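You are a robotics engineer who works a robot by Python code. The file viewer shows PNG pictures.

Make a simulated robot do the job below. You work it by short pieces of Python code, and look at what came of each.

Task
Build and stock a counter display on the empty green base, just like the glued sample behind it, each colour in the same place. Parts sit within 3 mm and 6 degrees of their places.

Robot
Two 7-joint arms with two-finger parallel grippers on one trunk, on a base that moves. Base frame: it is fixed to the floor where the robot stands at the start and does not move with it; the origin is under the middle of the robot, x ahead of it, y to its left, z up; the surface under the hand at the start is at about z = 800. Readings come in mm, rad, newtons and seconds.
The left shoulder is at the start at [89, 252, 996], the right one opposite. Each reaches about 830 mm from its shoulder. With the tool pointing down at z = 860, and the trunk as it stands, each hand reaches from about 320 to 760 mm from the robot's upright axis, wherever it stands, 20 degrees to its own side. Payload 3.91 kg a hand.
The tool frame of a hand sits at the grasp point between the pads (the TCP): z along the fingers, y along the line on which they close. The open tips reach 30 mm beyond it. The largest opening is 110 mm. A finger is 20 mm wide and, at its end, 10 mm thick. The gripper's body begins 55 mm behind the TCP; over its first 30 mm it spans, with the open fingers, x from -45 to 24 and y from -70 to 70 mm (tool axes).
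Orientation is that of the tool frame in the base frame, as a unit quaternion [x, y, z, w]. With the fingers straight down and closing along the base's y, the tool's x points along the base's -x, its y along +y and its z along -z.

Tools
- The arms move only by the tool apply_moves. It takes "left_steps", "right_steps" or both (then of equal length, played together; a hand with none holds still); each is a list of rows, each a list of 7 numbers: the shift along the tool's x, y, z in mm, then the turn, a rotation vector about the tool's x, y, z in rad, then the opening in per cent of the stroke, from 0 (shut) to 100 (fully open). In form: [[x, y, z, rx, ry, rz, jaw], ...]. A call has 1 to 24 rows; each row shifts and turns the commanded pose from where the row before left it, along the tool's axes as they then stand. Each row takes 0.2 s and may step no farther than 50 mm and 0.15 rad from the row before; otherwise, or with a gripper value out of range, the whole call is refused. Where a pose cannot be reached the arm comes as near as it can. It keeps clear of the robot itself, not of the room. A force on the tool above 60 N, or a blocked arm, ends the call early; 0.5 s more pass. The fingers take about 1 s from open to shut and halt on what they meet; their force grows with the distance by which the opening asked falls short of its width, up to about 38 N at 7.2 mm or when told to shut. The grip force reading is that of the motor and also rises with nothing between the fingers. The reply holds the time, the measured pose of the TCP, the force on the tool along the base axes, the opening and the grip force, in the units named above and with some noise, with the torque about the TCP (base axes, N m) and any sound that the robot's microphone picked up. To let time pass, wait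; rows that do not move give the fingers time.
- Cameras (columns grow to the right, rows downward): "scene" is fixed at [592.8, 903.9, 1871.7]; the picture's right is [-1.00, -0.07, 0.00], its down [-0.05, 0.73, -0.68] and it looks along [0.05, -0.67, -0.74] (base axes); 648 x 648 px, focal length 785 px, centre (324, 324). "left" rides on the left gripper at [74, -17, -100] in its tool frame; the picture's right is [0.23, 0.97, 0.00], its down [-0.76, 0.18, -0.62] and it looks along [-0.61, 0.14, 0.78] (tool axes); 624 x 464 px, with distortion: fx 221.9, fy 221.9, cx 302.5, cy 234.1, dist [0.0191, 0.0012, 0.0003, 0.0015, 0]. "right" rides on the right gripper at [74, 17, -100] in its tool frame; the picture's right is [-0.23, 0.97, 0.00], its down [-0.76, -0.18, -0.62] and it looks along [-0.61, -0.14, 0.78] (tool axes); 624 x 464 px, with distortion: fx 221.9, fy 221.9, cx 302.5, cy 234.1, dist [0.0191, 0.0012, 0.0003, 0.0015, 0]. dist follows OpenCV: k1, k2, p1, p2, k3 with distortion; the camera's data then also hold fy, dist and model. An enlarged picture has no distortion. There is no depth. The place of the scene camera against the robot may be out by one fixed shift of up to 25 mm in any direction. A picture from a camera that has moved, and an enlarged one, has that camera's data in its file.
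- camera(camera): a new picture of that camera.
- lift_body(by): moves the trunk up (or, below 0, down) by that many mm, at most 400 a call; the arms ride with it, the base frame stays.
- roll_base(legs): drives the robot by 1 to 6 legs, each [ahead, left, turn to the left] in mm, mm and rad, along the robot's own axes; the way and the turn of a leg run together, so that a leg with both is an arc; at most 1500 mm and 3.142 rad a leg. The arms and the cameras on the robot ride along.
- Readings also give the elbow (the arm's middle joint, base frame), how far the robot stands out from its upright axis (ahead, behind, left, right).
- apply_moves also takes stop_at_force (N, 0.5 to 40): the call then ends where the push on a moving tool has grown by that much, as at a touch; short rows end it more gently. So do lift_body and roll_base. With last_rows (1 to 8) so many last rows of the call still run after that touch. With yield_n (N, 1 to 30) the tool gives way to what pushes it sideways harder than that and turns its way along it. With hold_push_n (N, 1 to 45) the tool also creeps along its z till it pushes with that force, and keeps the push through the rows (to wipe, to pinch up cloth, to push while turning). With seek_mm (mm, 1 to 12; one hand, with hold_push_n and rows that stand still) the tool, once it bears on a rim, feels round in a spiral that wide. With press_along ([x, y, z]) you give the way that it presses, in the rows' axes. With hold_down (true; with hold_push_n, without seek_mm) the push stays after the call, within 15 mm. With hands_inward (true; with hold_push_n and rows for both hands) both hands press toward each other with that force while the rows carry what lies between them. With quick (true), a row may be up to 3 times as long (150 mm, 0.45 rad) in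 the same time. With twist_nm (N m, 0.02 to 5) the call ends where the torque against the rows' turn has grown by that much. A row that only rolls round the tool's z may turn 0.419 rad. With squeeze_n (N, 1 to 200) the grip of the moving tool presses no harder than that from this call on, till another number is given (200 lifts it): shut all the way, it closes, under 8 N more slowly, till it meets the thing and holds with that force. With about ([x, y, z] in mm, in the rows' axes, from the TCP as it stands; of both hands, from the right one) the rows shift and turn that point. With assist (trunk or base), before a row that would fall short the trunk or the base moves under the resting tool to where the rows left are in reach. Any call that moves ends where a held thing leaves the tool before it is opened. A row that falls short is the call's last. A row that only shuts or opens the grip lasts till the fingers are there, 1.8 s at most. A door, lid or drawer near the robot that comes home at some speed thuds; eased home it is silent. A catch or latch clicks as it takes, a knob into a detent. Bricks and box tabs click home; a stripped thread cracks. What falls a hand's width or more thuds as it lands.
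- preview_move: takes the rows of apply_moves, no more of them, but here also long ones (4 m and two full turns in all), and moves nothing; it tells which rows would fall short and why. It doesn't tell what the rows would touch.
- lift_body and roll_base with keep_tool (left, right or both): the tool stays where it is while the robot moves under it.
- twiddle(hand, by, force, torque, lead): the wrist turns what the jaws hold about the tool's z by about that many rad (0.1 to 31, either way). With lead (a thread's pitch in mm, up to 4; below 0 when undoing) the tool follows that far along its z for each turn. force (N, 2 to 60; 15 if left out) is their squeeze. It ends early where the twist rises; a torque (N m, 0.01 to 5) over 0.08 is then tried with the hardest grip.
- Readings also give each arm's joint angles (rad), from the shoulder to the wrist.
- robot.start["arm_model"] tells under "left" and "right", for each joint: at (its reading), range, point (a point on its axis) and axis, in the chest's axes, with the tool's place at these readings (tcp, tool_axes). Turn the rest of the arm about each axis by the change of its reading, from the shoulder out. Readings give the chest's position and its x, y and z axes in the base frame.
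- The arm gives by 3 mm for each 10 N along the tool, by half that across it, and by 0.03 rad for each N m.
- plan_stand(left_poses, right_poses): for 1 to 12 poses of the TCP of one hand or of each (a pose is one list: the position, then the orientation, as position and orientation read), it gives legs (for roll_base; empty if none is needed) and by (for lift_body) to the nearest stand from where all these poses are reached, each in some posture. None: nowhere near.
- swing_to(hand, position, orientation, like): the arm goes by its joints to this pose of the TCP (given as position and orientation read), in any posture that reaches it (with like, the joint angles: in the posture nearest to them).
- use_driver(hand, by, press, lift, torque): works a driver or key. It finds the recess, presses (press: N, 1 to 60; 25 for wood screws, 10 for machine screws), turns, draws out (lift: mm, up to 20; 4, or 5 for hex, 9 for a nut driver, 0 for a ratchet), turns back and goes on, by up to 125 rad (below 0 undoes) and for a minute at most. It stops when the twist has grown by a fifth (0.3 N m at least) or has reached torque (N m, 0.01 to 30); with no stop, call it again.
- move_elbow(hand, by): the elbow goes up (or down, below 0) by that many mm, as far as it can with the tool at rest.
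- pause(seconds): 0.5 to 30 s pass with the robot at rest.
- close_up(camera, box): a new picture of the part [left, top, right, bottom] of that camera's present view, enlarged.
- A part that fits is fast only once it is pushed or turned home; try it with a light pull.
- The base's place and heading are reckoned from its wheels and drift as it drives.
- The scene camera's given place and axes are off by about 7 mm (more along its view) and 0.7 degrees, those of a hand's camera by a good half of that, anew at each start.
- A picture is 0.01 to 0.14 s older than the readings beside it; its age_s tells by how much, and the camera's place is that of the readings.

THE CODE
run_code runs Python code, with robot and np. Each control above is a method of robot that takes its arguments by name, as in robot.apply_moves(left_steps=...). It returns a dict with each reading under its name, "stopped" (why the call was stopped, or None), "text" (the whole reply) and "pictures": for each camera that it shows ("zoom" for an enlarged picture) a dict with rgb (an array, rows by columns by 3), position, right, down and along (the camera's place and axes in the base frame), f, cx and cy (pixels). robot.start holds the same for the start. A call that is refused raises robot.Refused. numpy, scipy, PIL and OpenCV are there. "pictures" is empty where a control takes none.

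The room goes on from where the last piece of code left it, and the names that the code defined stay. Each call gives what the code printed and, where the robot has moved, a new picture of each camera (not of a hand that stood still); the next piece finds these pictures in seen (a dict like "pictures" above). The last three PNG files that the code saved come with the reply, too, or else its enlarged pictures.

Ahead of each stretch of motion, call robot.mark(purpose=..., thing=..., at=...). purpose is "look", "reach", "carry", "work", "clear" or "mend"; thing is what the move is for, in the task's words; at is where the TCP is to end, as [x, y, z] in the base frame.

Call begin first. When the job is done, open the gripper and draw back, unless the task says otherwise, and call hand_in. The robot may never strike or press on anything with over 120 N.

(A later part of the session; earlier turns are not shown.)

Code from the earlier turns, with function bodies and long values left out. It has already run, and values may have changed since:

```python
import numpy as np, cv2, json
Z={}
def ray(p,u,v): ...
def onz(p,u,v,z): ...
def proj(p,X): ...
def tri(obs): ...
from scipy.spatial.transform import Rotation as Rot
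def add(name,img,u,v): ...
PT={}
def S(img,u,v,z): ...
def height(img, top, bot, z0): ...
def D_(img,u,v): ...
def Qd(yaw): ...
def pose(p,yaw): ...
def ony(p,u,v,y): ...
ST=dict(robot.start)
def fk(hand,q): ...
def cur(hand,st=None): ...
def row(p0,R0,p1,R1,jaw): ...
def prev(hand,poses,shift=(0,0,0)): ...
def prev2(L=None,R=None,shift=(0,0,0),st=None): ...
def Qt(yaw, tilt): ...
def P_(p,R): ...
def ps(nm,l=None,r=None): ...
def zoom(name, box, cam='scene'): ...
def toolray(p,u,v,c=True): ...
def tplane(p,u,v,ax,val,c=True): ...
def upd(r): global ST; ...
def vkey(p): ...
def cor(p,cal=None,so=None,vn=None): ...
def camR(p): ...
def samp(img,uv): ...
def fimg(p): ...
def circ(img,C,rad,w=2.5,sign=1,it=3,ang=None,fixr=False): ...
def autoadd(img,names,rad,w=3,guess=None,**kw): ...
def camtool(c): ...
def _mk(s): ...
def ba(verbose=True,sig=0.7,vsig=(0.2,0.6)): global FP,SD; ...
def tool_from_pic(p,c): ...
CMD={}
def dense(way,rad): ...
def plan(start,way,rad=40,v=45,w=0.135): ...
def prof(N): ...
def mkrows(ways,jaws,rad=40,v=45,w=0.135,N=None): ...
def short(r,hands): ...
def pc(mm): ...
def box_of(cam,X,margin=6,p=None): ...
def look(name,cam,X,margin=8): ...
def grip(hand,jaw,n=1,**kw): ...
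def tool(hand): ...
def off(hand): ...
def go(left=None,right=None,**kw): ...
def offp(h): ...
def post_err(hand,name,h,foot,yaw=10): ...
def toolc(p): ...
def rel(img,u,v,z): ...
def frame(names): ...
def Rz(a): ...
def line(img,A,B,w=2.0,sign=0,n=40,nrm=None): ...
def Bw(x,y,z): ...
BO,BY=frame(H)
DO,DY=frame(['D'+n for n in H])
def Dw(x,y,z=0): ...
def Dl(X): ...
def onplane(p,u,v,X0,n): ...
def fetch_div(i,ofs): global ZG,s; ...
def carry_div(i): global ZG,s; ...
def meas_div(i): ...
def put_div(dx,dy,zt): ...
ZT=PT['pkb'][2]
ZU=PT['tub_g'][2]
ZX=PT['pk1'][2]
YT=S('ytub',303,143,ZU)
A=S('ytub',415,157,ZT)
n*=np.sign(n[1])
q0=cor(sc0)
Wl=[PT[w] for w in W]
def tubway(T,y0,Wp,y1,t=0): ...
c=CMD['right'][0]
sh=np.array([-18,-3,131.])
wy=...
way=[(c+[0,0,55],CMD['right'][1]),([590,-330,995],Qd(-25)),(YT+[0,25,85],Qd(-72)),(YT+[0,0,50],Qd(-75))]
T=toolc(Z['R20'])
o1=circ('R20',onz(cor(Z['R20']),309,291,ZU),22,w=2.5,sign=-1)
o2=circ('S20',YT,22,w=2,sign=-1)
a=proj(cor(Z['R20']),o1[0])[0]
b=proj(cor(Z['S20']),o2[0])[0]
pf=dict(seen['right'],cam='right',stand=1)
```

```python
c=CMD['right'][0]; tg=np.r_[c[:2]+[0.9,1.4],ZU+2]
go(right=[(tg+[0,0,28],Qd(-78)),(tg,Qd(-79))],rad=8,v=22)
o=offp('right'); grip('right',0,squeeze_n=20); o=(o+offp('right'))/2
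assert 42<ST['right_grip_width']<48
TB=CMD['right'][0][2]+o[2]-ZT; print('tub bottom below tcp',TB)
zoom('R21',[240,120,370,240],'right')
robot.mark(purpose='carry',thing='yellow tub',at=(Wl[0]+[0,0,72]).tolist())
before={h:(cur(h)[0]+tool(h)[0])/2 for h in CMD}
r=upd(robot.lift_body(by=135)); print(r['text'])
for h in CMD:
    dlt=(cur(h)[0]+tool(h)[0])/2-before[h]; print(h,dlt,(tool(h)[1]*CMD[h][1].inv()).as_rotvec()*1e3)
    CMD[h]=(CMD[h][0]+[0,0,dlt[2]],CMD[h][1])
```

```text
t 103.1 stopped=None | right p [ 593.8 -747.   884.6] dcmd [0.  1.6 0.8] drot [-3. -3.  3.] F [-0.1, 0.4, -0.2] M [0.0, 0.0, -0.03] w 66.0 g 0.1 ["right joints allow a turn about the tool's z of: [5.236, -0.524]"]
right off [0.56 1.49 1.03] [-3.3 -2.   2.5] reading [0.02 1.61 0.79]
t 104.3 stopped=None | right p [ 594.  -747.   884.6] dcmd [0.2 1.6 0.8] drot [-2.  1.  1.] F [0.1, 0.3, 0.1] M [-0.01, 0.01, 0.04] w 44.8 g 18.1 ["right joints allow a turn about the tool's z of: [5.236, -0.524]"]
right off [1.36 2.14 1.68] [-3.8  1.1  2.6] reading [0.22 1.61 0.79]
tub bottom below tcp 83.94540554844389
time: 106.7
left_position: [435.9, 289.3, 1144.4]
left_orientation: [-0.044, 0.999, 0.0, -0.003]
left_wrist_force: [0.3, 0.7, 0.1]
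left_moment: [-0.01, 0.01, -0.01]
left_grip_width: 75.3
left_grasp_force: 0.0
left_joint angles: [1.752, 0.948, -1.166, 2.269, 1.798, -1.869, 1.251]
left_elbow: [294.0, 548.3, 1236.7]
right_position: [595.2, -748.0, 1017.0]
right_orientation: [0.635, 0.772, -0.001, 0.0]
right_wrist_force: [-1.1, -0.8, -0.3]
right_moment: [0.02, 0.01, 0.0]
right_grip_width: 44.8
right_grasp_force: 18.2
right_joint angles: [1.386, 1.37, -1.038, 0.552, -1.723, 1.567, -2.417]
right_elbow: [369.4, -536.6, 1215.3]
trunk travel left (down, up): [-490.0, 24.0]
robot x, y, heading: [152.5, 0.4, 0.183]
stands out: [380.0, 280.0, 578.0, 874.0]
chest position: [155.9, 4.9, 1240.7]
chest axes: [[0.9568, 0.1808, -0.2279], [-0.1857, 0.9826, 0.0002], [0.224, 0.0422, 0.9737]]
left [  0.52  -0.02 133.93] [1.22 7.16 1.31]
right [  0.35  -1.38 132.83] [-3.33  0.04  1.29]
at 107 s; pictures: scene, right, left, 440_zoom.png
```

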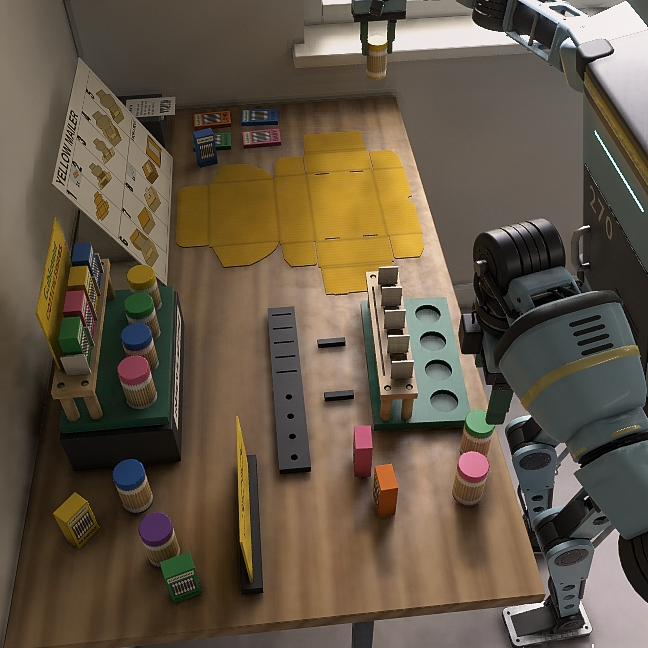

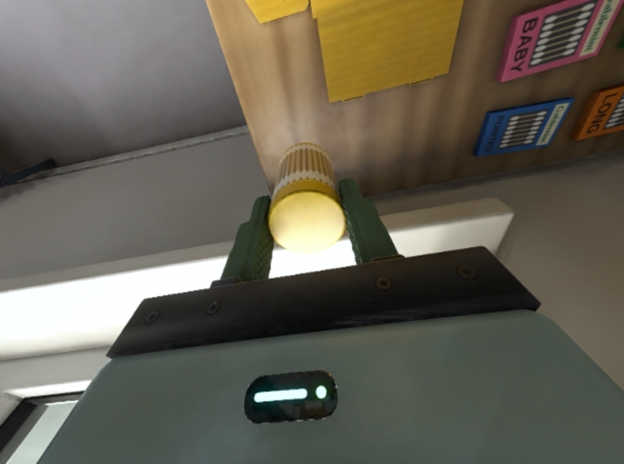

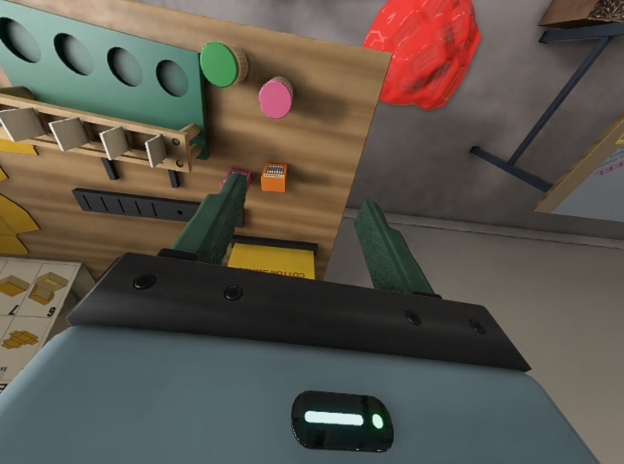

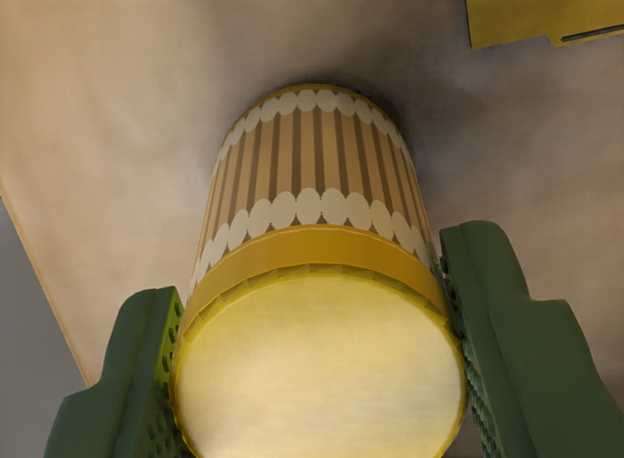

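```python
def tub_err(hand,name,w,TB,yaw,show=True):
    T=tool(hand)[0]
    look(name,hand,[w,T-[0,0,TB],T+[0,0,-5]],30)
    cam=180+yaw  # direction of the camera's side
    Tt=toolc(Z[name])[0]
    lid=circ(name,Tt-[0,0,TB-81],22,w=3,sign=-1); print('lid',lid[0]-Tt,lid[1:])
    ft=circ(name,np.r_[lid[0][:2],Tt[2]-TB+2],23,w=2.5,sign=0,ang=np.linspace(-55,55,50)+cam,fixr=True); print('foot',ft[0]-Tt,ft[1:])
    rim=circ(name,w,23.4,w=2.5,sign=1,ang=np.linspace(-45,45,50)+cam,fixr=True); print('rim',rim[0]-w,rim[1:])
    print('rim-lid',(rim[0]-lid[0])[:2],'rim-foot',(rim[0]-ft[0])[:2],'known-lid',(w-lid[0])[:2])
    return lid,ft,rim
w=Wl[0]; t2=w[:2]-[0.3,0.8]
r=go(right=[([485,-250,955],Qd(-83)),(np.r_[t2,940],Qd(-83)),(np.r_[t2,913],Qd(-83))],rad=[90,15],v=46)
offp('right')
e=tub_err('right','R22',w,TB,-83)
look('S22','scene',[w,w+[0,0,40]],30); look('L22','left',[w,w+[0,0,40]],30)
```

```text
t 110.5 stopped=None | right p [ 480.  -112.8  915.7] dcmd [ 2.2 -0.8  2.7] drot [3. 0. 7.] F [-0.6, -0.4, -0.5] M [0.0, -0.01, 0.04] w 44.8 g 17.9 ["right joints allow a turn about the tool's z of: [3.316, -2.967]"]
right off [ 1.6  -1.13  1.42] [1.1 0.6 5.5] reading [ 2.15 -0.78  2.7 ]
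lid [-0.06 -0.97 -2.95] (np.float64(22.020681115776995), 0.14601839642264036, np.float64(0.8333333333333334))
foot [  0.31   0.08 -81.95] (np.float64(22.99932233841531), 0.16465230323299188, np.float64(0.82))
rim [ 0.39 -0.71  0.  ] (np.float64(23.4002036593585), 0.20561195607884128, np.float64(0.56))
rim-lid [-0.85  2.18] rim-foot [-1.22  1.14] known-lid [-1.23  2.9 ]
at 111 s; pictures: scene, right, 454_zoom.png, 456_zoom.png, 458_zoom.png
```

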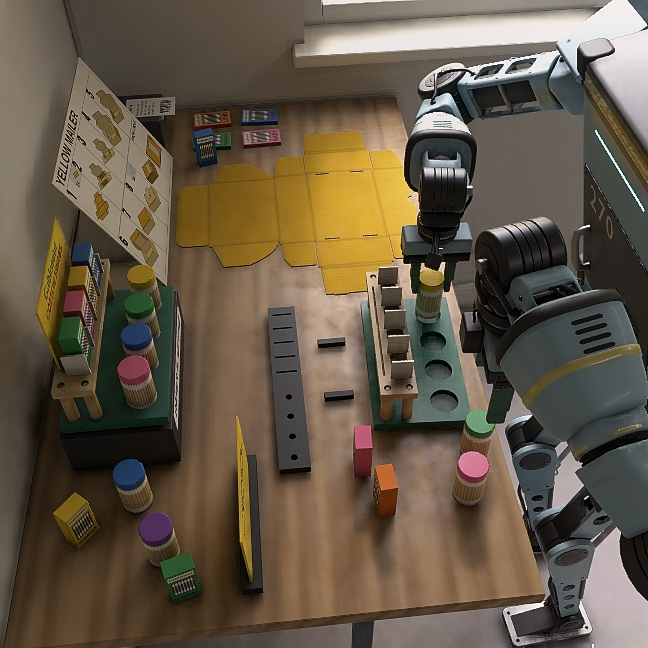

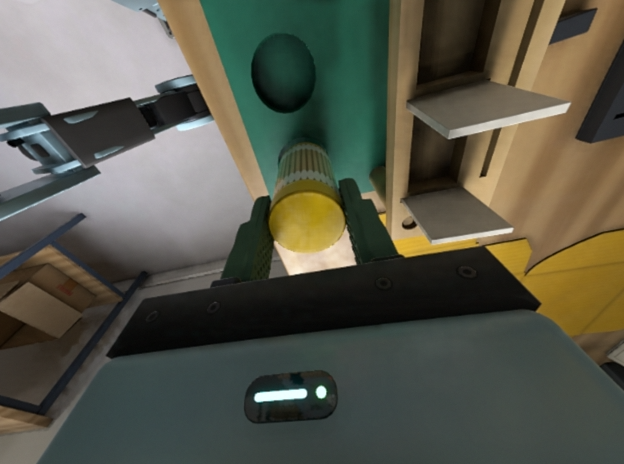

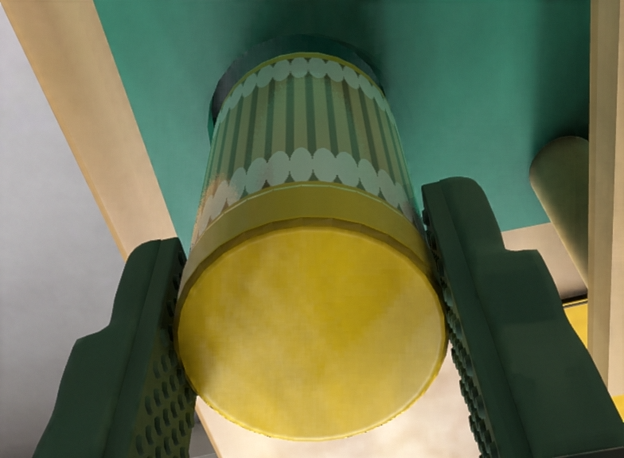

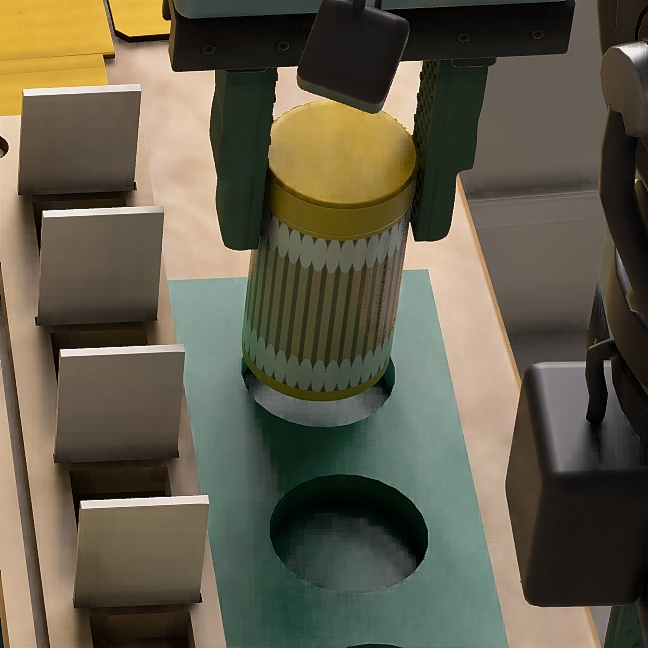

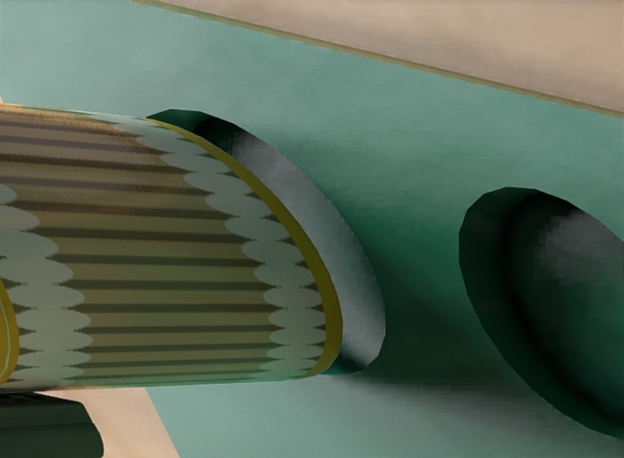

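```python
zoom('R22b',[220,15,380,185],'right')
o_=circ('R22b',Wl[1],23.4,w=2.5); print('w2 in hand cam',o_[0]-Wl[1],o_[1:])
o_=circ('R22b',Wl[0],23.4,w=2,ang=np.linspace(-75,75,50)+97,fixr=True); print('w1 in hand cam',o_[0]-Wl[0],o_[1:])
Tt=toolc(Z['R22'])[0]; print(Tt-w)
o_=circ('S22',Wl[1],23.4,w=2); print('w2 scene',o_[0]-Wl[1],o_[1:])
zt=915.0
o_=circ('S22',np.r_[w[:2],zt-2.8],22,w=3,sign=-1,ang=np.linspace(-20,200,60),fixr=True); print('lid scene',o_[0]-w,o_[1:])
for rr in (22,22.5,23):
    o_=circ('S22',np.r_[w[:2],zt-TB+1.5],rr,w=3,sign=0,ang=np.linspace(15,165,60),fixr=True); print('foot scene',rr,o_[0]-w,o_[1:])
```

```text
w2 in hand cam [-0.19 -1.27  0.  ] (np.float64(23.090349049572453), 0.12506299580155691, np.float64(0.9444444444444444))
w1 in hand cam [1.24 0.46 0.  ] (np.float64(23.401055250890096), 0.19526605884198286, np.float64(0.76))
[ 1.3  -1.93 92.62]
w2 scene [0.01 0.23 0.  ] (np.float64(23.29043172973909), 0.09015146163942427, np.float64(0.8333333333333334))
lid scene [ 1.02 -2.53 90.4 ] (np.float64(21.99883481002453), 0.16982579436746545, np.float64(0.8166666666666667))
foot scene 22 [ 1.48  1.17 10.75] (np.float64(22.001488006057446), 0.16634002787061938, np.float64(0.9833333333333333))
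foot scene 22.5 [ 1.52  0.56 10.75] (np.float64(22.500113095826617), 0.07122563158503843, np.float64(0.9666666666666667))
foot scene 23 [ 1.51 -0.04 10.75] (np.float64(22.998886701249113), 0.16262135134670377, np.float64(0.9666666666666667))
at 111 s; pictures: 460_zoom.png
```

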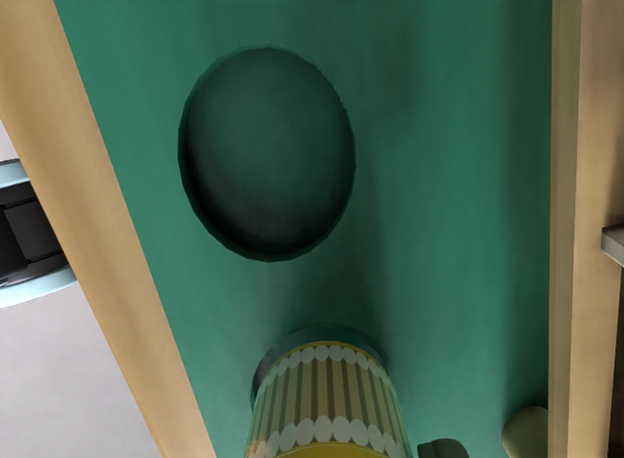

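```python
def lower(hand,d,down,f=5,pre=4,v=4.5):
    c=CMD[hand][0].copy(); R0=CMD[hand][1]; d=np.r_[d[:2],0]
    r=go(**{hand:[(c+d+[0,0,-pre],R0),(c+d+[0,0,-down],R0)]},rad=min(1.5,pre/2),v=v,stop_at_force=f)
    offp(hand); return (tool(hand)[0][2]+cur(hand)[0][2])/2
z=lower('right',[-1.35,1.4],26,pre=5); print('tub bottom vs base top',z-TB-BO[2])
look('S23','scene',[w,w+[0,0,40]],30); zoom('R23',[240,120,370,240],'right')
```

```text
t 112.6 stopped=stopped in row 8 (right hand): the force on the tool changed by as much as was asked; the commanded pose now lies on the row's line, as far along as the tool got | right p [ 475.3 -110.5  894.4] dcmd [-1.2  0.1  7.4] drot [ 3.  0. -1.] F [-0.7, -0.7, 1.0] M [-0.03, 0.0, -0.05] w 44.8 g 18.0 ["right joints allow a turn about the tool's z of: [3.316, -3.142]", "stopped in row 8 (right hand): the force on the tool changed by as much as was asked; the commanded pose now lies on the row's line, as far along as the tool got"]
right off [1.2  0.96 0.38] [ 0.5  2.3 -2.2] reading [-1.2   0.12 -0.1 ]
tub bottom vs base top -11.11395698416311
at 113 s; pictures: scene, right, 467_zoom.png, 468_zoom.png
```

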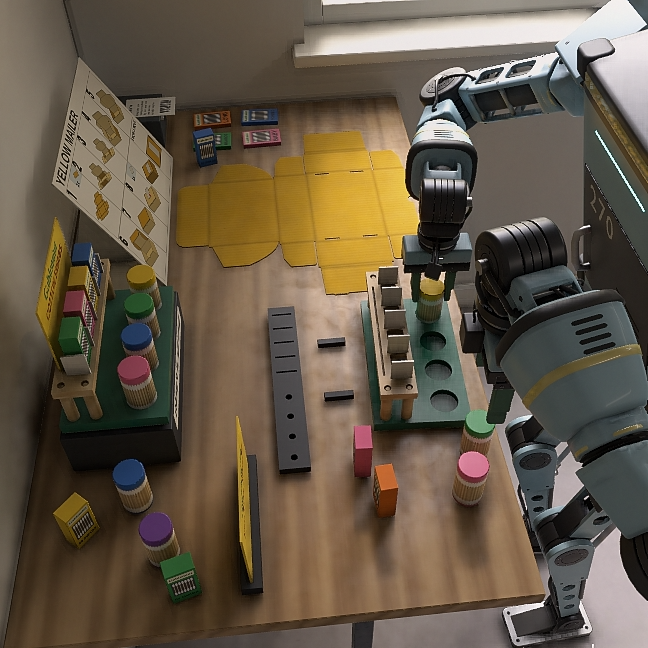

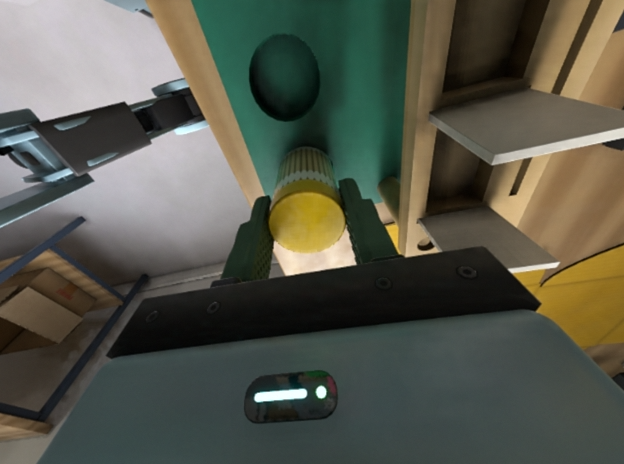

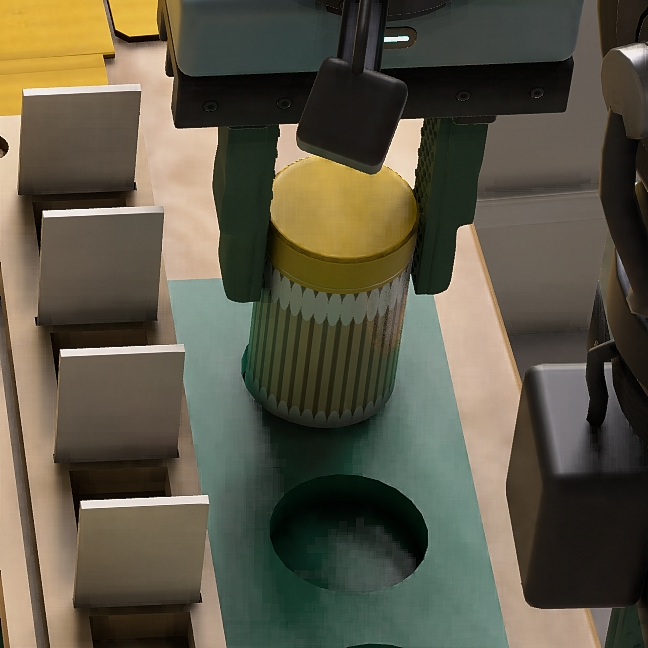

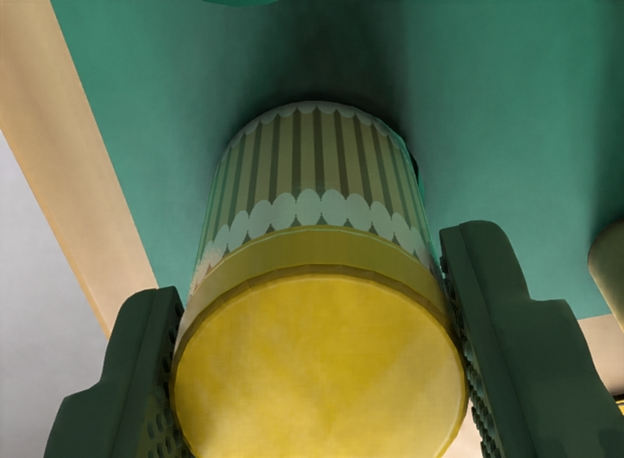

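```python
cb1=onz(q0,173,160,ZT); cb2=onz(q0,168,283,ZT); print('card foot',cb1,cb2)
u=(cb2-cb1)/np.linalg.norm(cb2-cb1)
print('card top',onplane(q0,80,57,cb1,u),onplane(q0,52,190,cb2,u))
def boxpose(img,qs,z):
    P=np.array([S(img,*uv,z) for uv in qs]); e=P[0]-P[1]+P[3]-P[2]; return P.mean(0),np.degrees(np.arctan2(e[1],e[0]))%180
BX={'yellow':boxpose('goodsA',[(43,344),(162,229),(228,276),(110,394)],ZX),'green':boxpose('goodsB',[(235,368),(410,305),(439,400),(263,464)],ZX),'blue':boxpose('blue',[(192,217),(298,194),(317,229),(210,253)],ZX),'pink':boxpose('goodsC',[(150,198),(141,65),(239,62),(250,195)],ZX)}
print(BX)
robot.mark(purpose='clear',thing='yellow tub',at=[560,-380,1060])
grip('right',pc(60))
G=PT['tub_g']; robot.mark(purpose='reach',thing='green tub',at=(G+[0,0,2]).tolist())
c=CMD['right'][0]
L_=[(G+[0,25,130],Qd(-50)),(G+[0,0,50],Qd(-60))]; R__=[(c+[0,0,70],CMD['right'][1]),([540,-230,1030],Qd(-80)),([600,-380,1080],Qd(-70))]
print(prev2(L_+[(G+[0,0,2],Qd(-60)),(G+[0,0,50],Qd(-60)),(Wl[1]+[0,0,125],Qd(-83)),(Wl[1]+[0,0,72],Qd(-83))],R__))
go(left=L_,right=R__,jl=pc(64),rad=30,dry=True);
```

```text
card foot [1050.91 -580.33  800.94] [ 978.33 -182.2   800.94]
card top [1195.32 -554.   1066.34] [1134.14 -153.79 1041.83]
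{'yellow': (array([993.06, 351.88, 879.3 ]), np.float64(59.30910146068315)), 'green': (array([824.17, 427.02, 879.3 ]), np.float64(25.81752186795429)), 'blue': (array([ 970.02, -576.25,  879.3 ]), np.float64(25.047980477438337)), 'pink': (array([584.68, 205.42, 879.3 ]), np.float64(95.9407409554708))}
t 113.2 stopped=None | right p [ 475.3 -110.4  894.3] dcmd [-1.2  0.2 -0.2] drot [ 3.  0. -1.] F [1.4, 0.2, 0.0] M [0.01, -0.01, 0.0] w 59.8 g 0.1 ["right joints allow a turn about the tool's z of: [3.316, -3.142]"]
every row is in reach
11 rows: every row is in reach
at 113 s; pictures: scene, right
```

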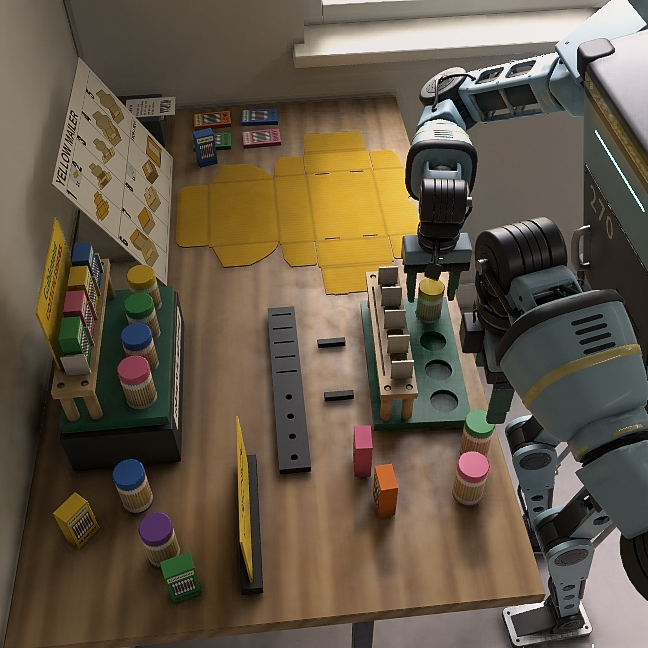

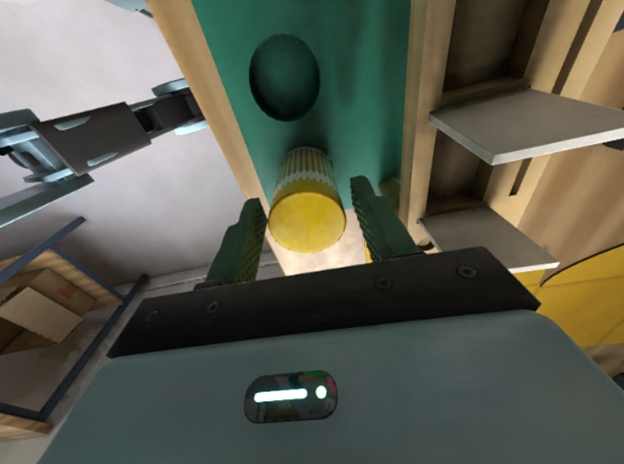

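```python
L_=[(G+[0,25,130],Qd(-55)),(G+[0,0,50],Qd(-68))]; R__=[(c+[0,0,90],CMD['right'][1]),([540,-230,1040],Qd(-80)),([600,-380,1080],Qd(-70))]
go(left=L_,right=R__,jl=pc(64),rad=30,w=0.145)
offp('left');offp('right')
look('L24','left',[G,G-[0,0,80]],32); T=toolc(Z['L24'])
o1=circ('L24',np.r_[G[:2],882.2],22,w=3,sign=-1); print('inner rim',o1,o1[0]-T[0])
zoom('R24',[380,0,624,250],'right')
```

```text
t 115.8 stopped=None | left p [407.8 165.1 932.1] dcmd [ 0.4 -2.   0.3] drot [4. 2. 3.] F [0.6, -0.2, 1.1] M [0.03, -0.01, 0.02] w 64.6 g 0.1 | right p [ 599.8 -383.2 1082.9] dcmd [-0.2 -3.2  2.9] drot [ 1. -6.  4.] F [0.1, -0.6, -0.1] M [0.0, -0.01, -0.03] w 59.8 g 0.0 ["left joints allow a turn about the tool's z of: [3.491, -2.793]", "right joints allow a turn about the tool's z of: [4.189, -1.745]"]
left off [-0.03 -1.92  1.82] [ 2.7 -0.   4.1] reading [ 0.38 -2.    0.29]
right off [ 1.28 -1.98  2.7 ] [ 0.7 -5.3  2.1] reading [-0.2 -3.2  2.9]
inner rim (array([408.66, 166.08, 882.2 ]), np.float64(22.07622138845115), 0.15832933069106736, np.float64(0.8555555555555555)) [  1.27   0.9  -51.43]
at 116 s; pictures: scene, right, left, 479_zoom.png, 480_zoom.png
```

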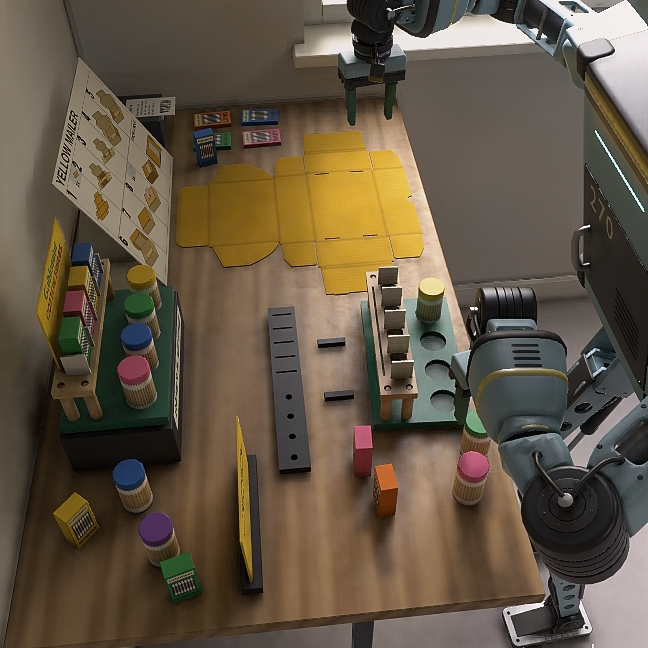

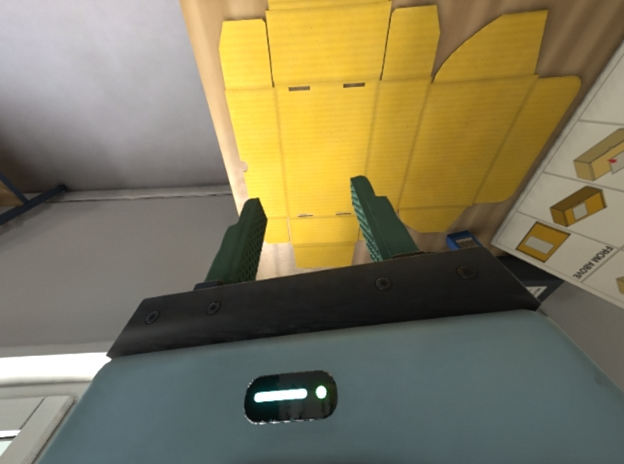

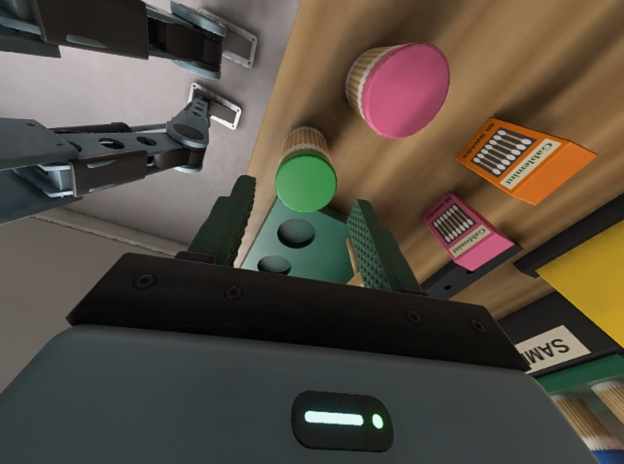

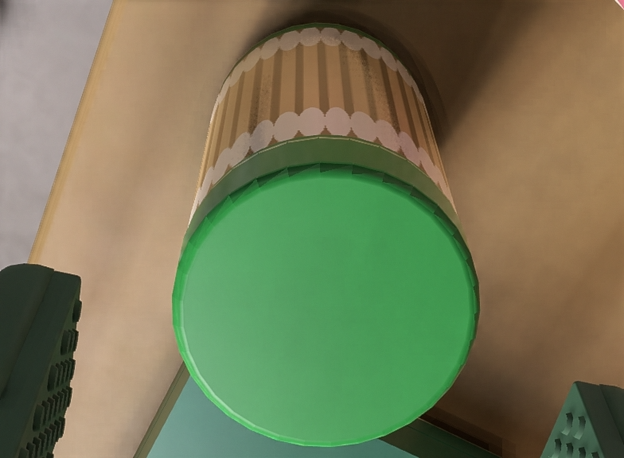

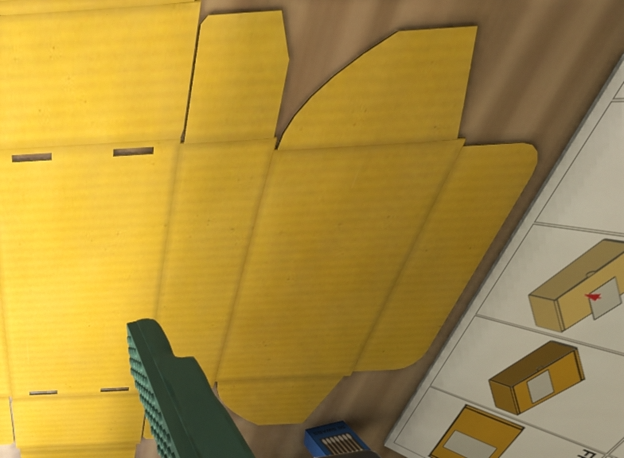

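```python
def take_tub(hand,d,yaw):
    c=CMD[hand][0]; tg=np.r_[c[:2]+d[:2],884]
    go(**{hand:[(tg+[0,0,28],Qd(yaw)),(tg,Qd(yaw))]},rad=8,v=22)
    o=offp(hand); grip(hand,0,squeeze_n=20); o=(o+offp(hand))/2
    assert 42<ST[hand+'_grip_width']<48
    TB=CMD[hand][0][2]+o[2]-ZT; print('tub bottom below tcp',TB); return TB,o
TB,o=take_tub('left',o1[0]-T[0],-70)
w=Wl[1]; robot.mark(purpose='carry',thing='green tub',at=(w+[0,0,74]).tolist())
c=CMD['left'][0]; t2=w[:2]-o[:2]*0.7
go(left=[(np.r_[c[:2],945],Qd(-70)),(np.r_[t2,945],Qd(-83)),(np.r_[t2,913],Qd(-83))],rad=[30,20],v=40)
offp('left')
e=tub_err('left','L25',w,TB,-83)
zoom('L25b',[220,15,400,185],'left')
o_=circ('L25b',Wl[2],23.3,w=2.5); print('w3 in hand cam',o_[0]-Wl[2],o_[1:])
look('S25','scene',[w,w+[0,0,40]],30)
```

```text
t 116.9 stopped=None | left p [406.9 166.4 883.7] dcmd [-1.8 -1.6 -0.3] drot [5. 4. 5.] F [-0.4, 0.5, 0.4] M [-0.01, -0.01, 0.0] w 64.6 g 0.1 ["left joints allow a turn about the tool's z of: [3.665, -3.142]"]
left off [-0.78 -0.68  0.49] [3.9 4.  4.2] reading [-1.79 -1.6  -0.3 ]
t 118.8 stopped=None | left p [407.1 167.7 884.6] dcmd [-1.6 -0.3  0.6] drot [5. 4. 5.] F [0.6, 0.1, -0.7] M [0.0, -0.01, -0.02] w 44.9 g 18.9 ["left joints allow a turn about the tool's z of: [3.665, -3.142]"]
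left off [-0.56  1.75  1.46] [3.9 2.4 5.1] reading [-1.59 -0.3   0.6 ]
tub bottom below tcp 83.62325654906499
t 121.2 stopped=None | left p [470.2 -46.3 914. ] dcmd [-0.7 -0.7  1. ] drot [-2.  4. -2.] F [-0.4, -0.3, -0.3] M [-0.03, 0.0, 0.01] w 44.9 g 19.3 ["left joints allow a turn about the tool's z of: [3.142, -3.142]"]
left off [-0.07  1.24  1.58] [-1.7  1.8  2. ] reading [-0.68 -0.66  1.  ]
lid [ 0.44 -0.83 -2.62] (np.float64(21.95205299638942), 0.1281481434411188, np.float64(0.7666666666666667))
foot [  0.09  -1.14 -81.62] (np.float64(23.00006029924368), 0.1216063044354829, np.float64(0.82))
rim [0.42 1.77 0.  ] (np.float64(23.39980577214663), 0.17631744661407847, np.float64(0.9))
rim-lid [-0.76  1.22] rim-foot [-0.42  1.53] known-lid [-1.19 -0.56]
w3 in hand cam [0.03 1.14 0.  ] (np.float64(23.225602315586315), 0.0644990215630882, np.float64(0.9666666666666667))
at 121 s; pictures: scene, left, 492_zoom.png, 493_zoom.png, 495_zoom.png
```

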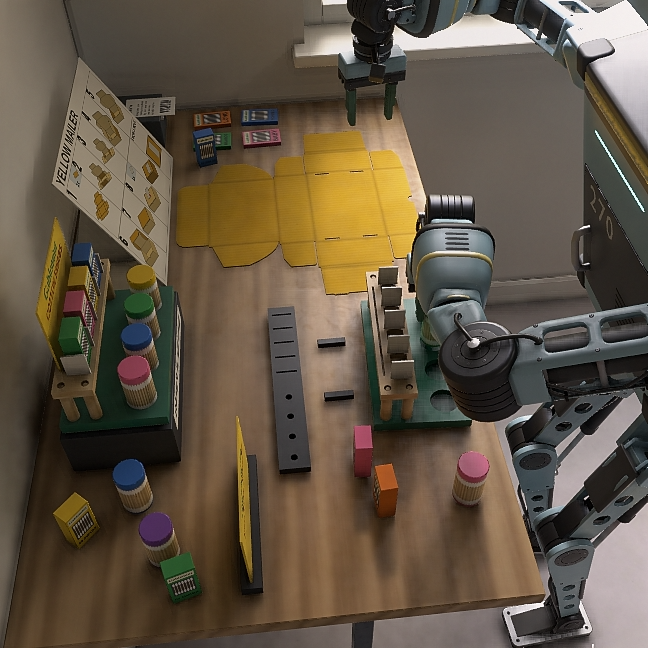

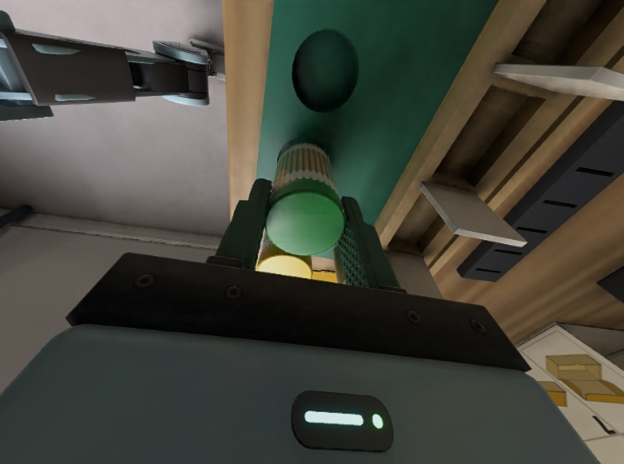

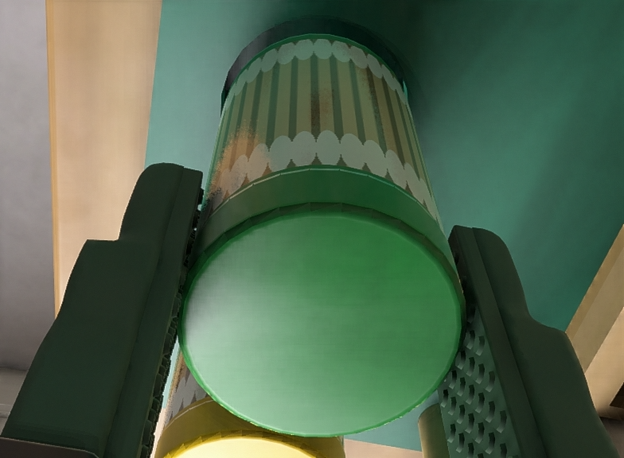

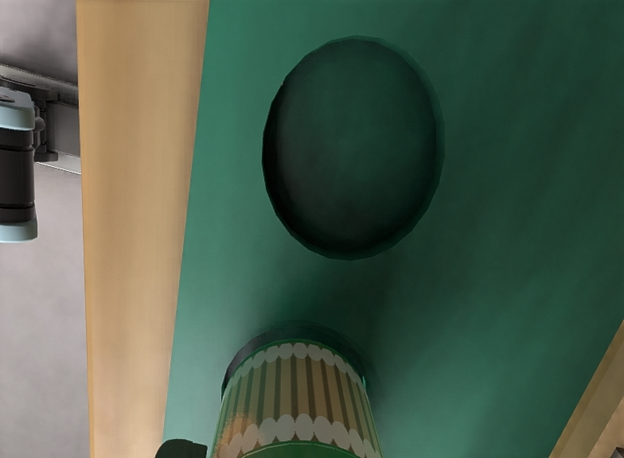

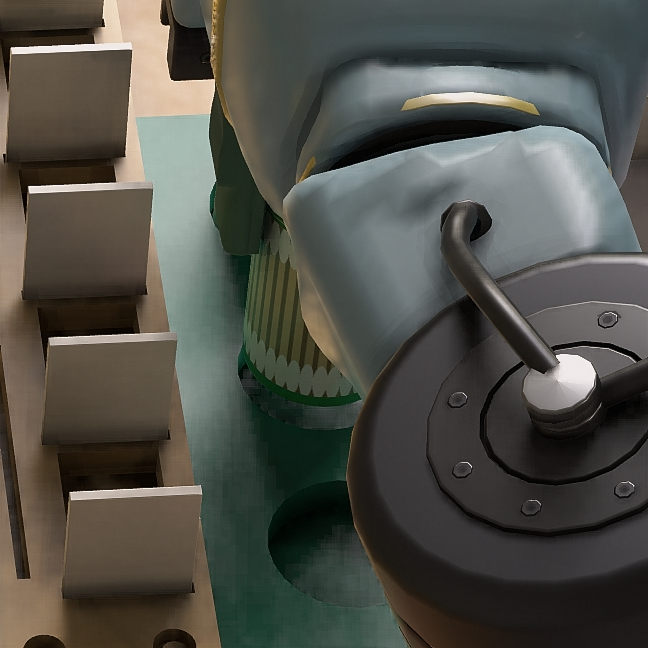

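```python
z=lower('left',[-0.55,1.3],24,pre=4.5); print('tub bottom vs base top',z-TB-BO[2])
assert z-TB-BO[2]<-9
robot.mark(purpose='clear',thing='green tub',at=(w+[0,0,125]).tolist())
grip('left',pc(62))
P=PT['tub_p']; robot.mark(purpose='reach',thing='pink tub',at=(P+[0,0,2]).tolist())
c=CMD['left'][0]
go(left=[(np.r_[c[:2],950],Qd(-83)),(np.r_[P[:2],950],Qd(-75)),(np.r_[P[:2],930],Qd(-75))],rad=[18,18],v=44)
offp('left')
look('L26','left',[P,P-[0,0,80]],32); T=toolc(Z['L26'])
o1=circ('L26',np.r_[P[:2],882.2],22,w=3,sign=-1); print('inner rim',o1,o1[0]-T[0])
zoom('L26b',[0,0,300,260],'left'); zoom('S26',[440,370,648,648])
```

```text
t 123.4 stopped=stopped in row 8 (left hand): the force on the tool changed by as much as was asked; the commanded pose now lies on the row's line, as far along as the tool got | left p [469.2 -46.7 895.2] dcmd [-1.1 -2.4  6.2] drot [-2.  4. -1.] F [-0.7, 0.4, 0.6] M [0.03, 0.02, -0.02] w 44.9 g 18.5 ["left joints allow a turn about the tool's z of: [3.142, -3.316]", "stopped in row 8 (left hand): the force on the tool changed by as much as was asked; the commanded pose now lies on the row's line, as far along as the tool got"]
left off [-0.06 -0.22  0.16] [-2.6  0.9  3.1] reading [-1.13 -2.36  0.2 ]
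tub bottom vs base top -10.253223471741308
t 123.9 stopped=None | left p [470.7 -43.9 894.5] dcmd [ 0.4  0.4 -0.5] drot [-1.  1. -1.] F [-0.9, 1.0, -0.6] M [0.06, 0.03, -0.03] w 62.0 g 0.0 ["left joints allow a turn about the tool's z of: [3.142, -3.316]"]
t 126.3 stopped=None | left p [422.7 246.  929.2] dcmd [ 1.   0.8 -0.8] drot [-4.  1.  2.] F [-0.3, 0.2, 0.4] M [0.02, 0.0, 0.04] w 62.0 g 0.1 ["left joints allow a turn about the tool's z of: [2.967, -3.142]"]
left off [0.42 0.53 0.05] [-5.2  2.7  2.6] reading [ 0.95  0.85 -0.8 ]
inner rim (array([421.63, 244.85, 882.2 ]), np.float64(22.5585281043829), 0.13564352936026405, np.float64(0.7888888888888889)) [ -0.54  -0.84 -47.85]
at 126 s; pictures: scene, left, 507_zoom.png, 508_zoom.png, 509_zoom.png
```

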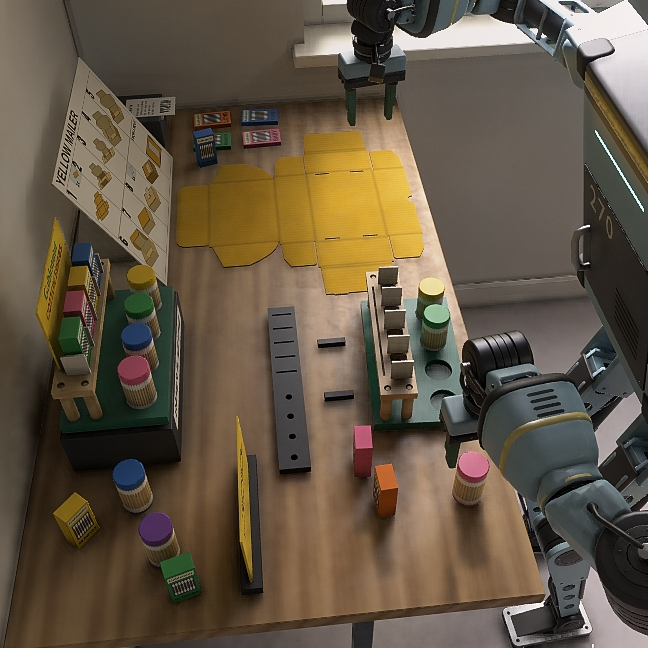

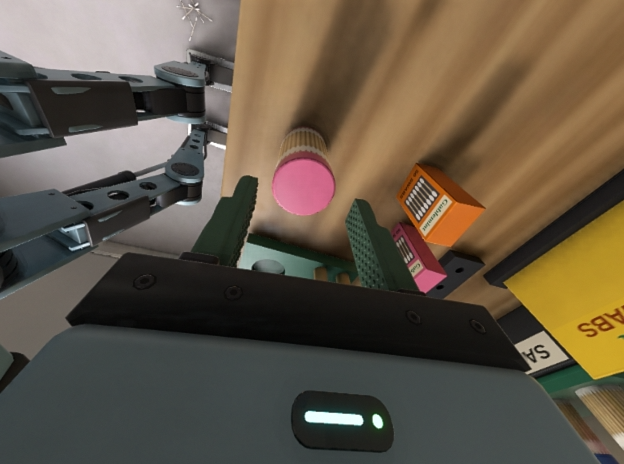

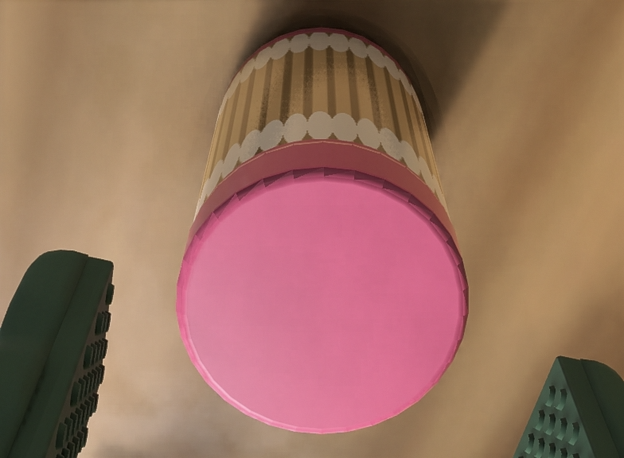

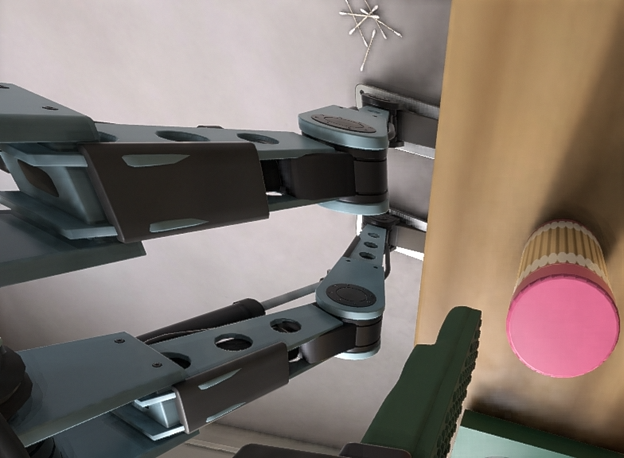

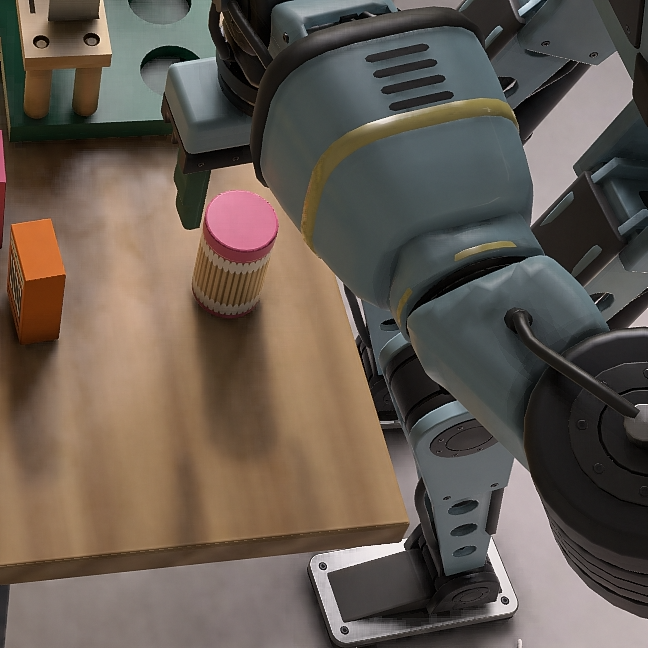

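```python
def rob(X): 
    x,y,th=ST['robot x, y, heading']; return Rot.from_euler('z',-th).apply(np.array(X)-[x,y,0])
qa=cor(Z['L26b']);qb=cor(Z['S26'])
for nm,a,b in [('cover top inner',(123,243),(587,172)),('cover top outer',(82,146),(628,245)),('knee axis outer',(336,123),(463,438)),('R plate screw',(121,341),(546,44)),('R plate screw2',(133,365),(595,55))]:
    X,e=tri([(qa,*a),(qb,*b)]); print(nm,rob(X),np.round(e,1))
print('swabs',onz(qa,370,20,0),onz(qa,340,12,0),onz(qa,362,68,0),onz(qa,400,36,0))
pl=cor(dict(robot.start['pictures']['left'],cam='left',stand=0))
print('red bag',[onz(pl,u,v,30).round(0).tolist() for u,v in [(360,85),(375,108),(440,117),(488,45),(400,10),(375,40)]])
print('table leg',[onz(q0,362,635,zz).round(0).tolist() for zz in (400,600,700)])
TB,o=take_tub('left',o1[0]-T[0],-77)
w=Wl[3]; robot.mark(purpose='carry',thing='pink tub',at=(w+[0,0,74]).tolist())
c=CMD['left'][0]; t2=w[:2]-[0,-0.5]
go(left=[(np.r_[c[:2],942],Qd(-77)),(np.r_[t2,942],Qd(-83)),(np.r_[t2,912],Qd(-83))],rad=[28,20],v=36)
offp('left')
e=tub_err('left','L27',w,TB,-83)
look('S27','scene',[w,w+[0,0,40]],30)
```

```text
cover top inner [ -2.59  77.7  713.52] [0.6 0.6]
cover top outer [-12.82 137.98 706.71] [0.7 0.7]
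knee axis outer [ 56.39 158.86 464.03] [7.8 7.8]
R plate screw [  6.61   2.35 755.28] [12. 12.]
R plate screw2 [-55.91 -53.78 692.31] [11.9 11.9]
swabs [ 26.08 232.89   0.  ] [-24.53 217.65   0.  ] [ 26.24 156.68   0.  ] [ 80.32 237.51   0.  ]
red bag [[326.0, 499.0, 30.0], [393.0, 601.0, 30.0], [362.0, 913.0, 30.0], [99.0, 939.0, 30.0], [83.0, 554.0, 30.0], [178.0, 500.0, 30.0]]
table leg [[571.0, 319.0, 400.0], [572.0, 396.0, 600.0], [573.0, 434.0, 700.0]]
t 127.3 stopped=None | left p [420.3 245.  884. ] dcmd [-0.9  0.7  0. ] drot [-3.  2.  4.] F [-0.2, -0.3, 0.6] M [-0.03, 0.01, 0.03] w 62.0 g 0.1 ["left joints allow a turn about the tool's z of: [3.142, -3.491]"]
left off [-0.76  0.21  1.53] [-4.4  2.   4.8] reading [-0.9   0.68  0.  ]
t 128.5 stopped=None | left p [420.2 245.1 883.7] dcmd [-1.   0.8 -0.3] drot [-3.  2.  4.] F [0.0, 1.3, 0.4] M [-0.01, 0.02, 0.0] w 44.5 g 17.7 ["left joints allow a turn about the tool's z of: [3.142, -3.491]"]
left off [-0.87  0.3   1.33] [-4.6  2.3  5. ] reading [-1.    0.78 -0.3 ]
tub bottom below tcp 83.70368227389974
t 130.7 stopped=None | left p [451.6  86.1 914.4] dcmd [-2.3  0.5  2.4] drot [ 3.  0. -1.] F [0.3, -0.1, 0.2] M [0.03, -0.03, 0.02] w 44.5 g 17.1 ["left joints allow a turn about the tool's z of: [3.142, -3.142]"]
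left off [-2.03  1.17  2.56] [ 1.7  0.7 -2.4] reading [-2.33  0.55  2.4 ]
lid [ 0.34 -0.87 -2.7 ] (np.float64(22.408517899843773), 0.13130445142884553, np.float64(0.7333333333333333))
foot [ -0.07   0.55 -81.7 ] (np.float64(22.999389751508012), 0.12459087229228526, np.float64(0.86))
rim [-0.01  1.92  0.  ] (np.float64(23.39981145751852), 0.1867712310815018, np.float64(0.56))
rim-lid [1.68 1.12] rim-foot [ 2.09 -0.3 ] known-lid [ 1.69 -0.8 ]
at 131 s; pictures: scene, left, 521_zoom.png, 523_zoom.png
```

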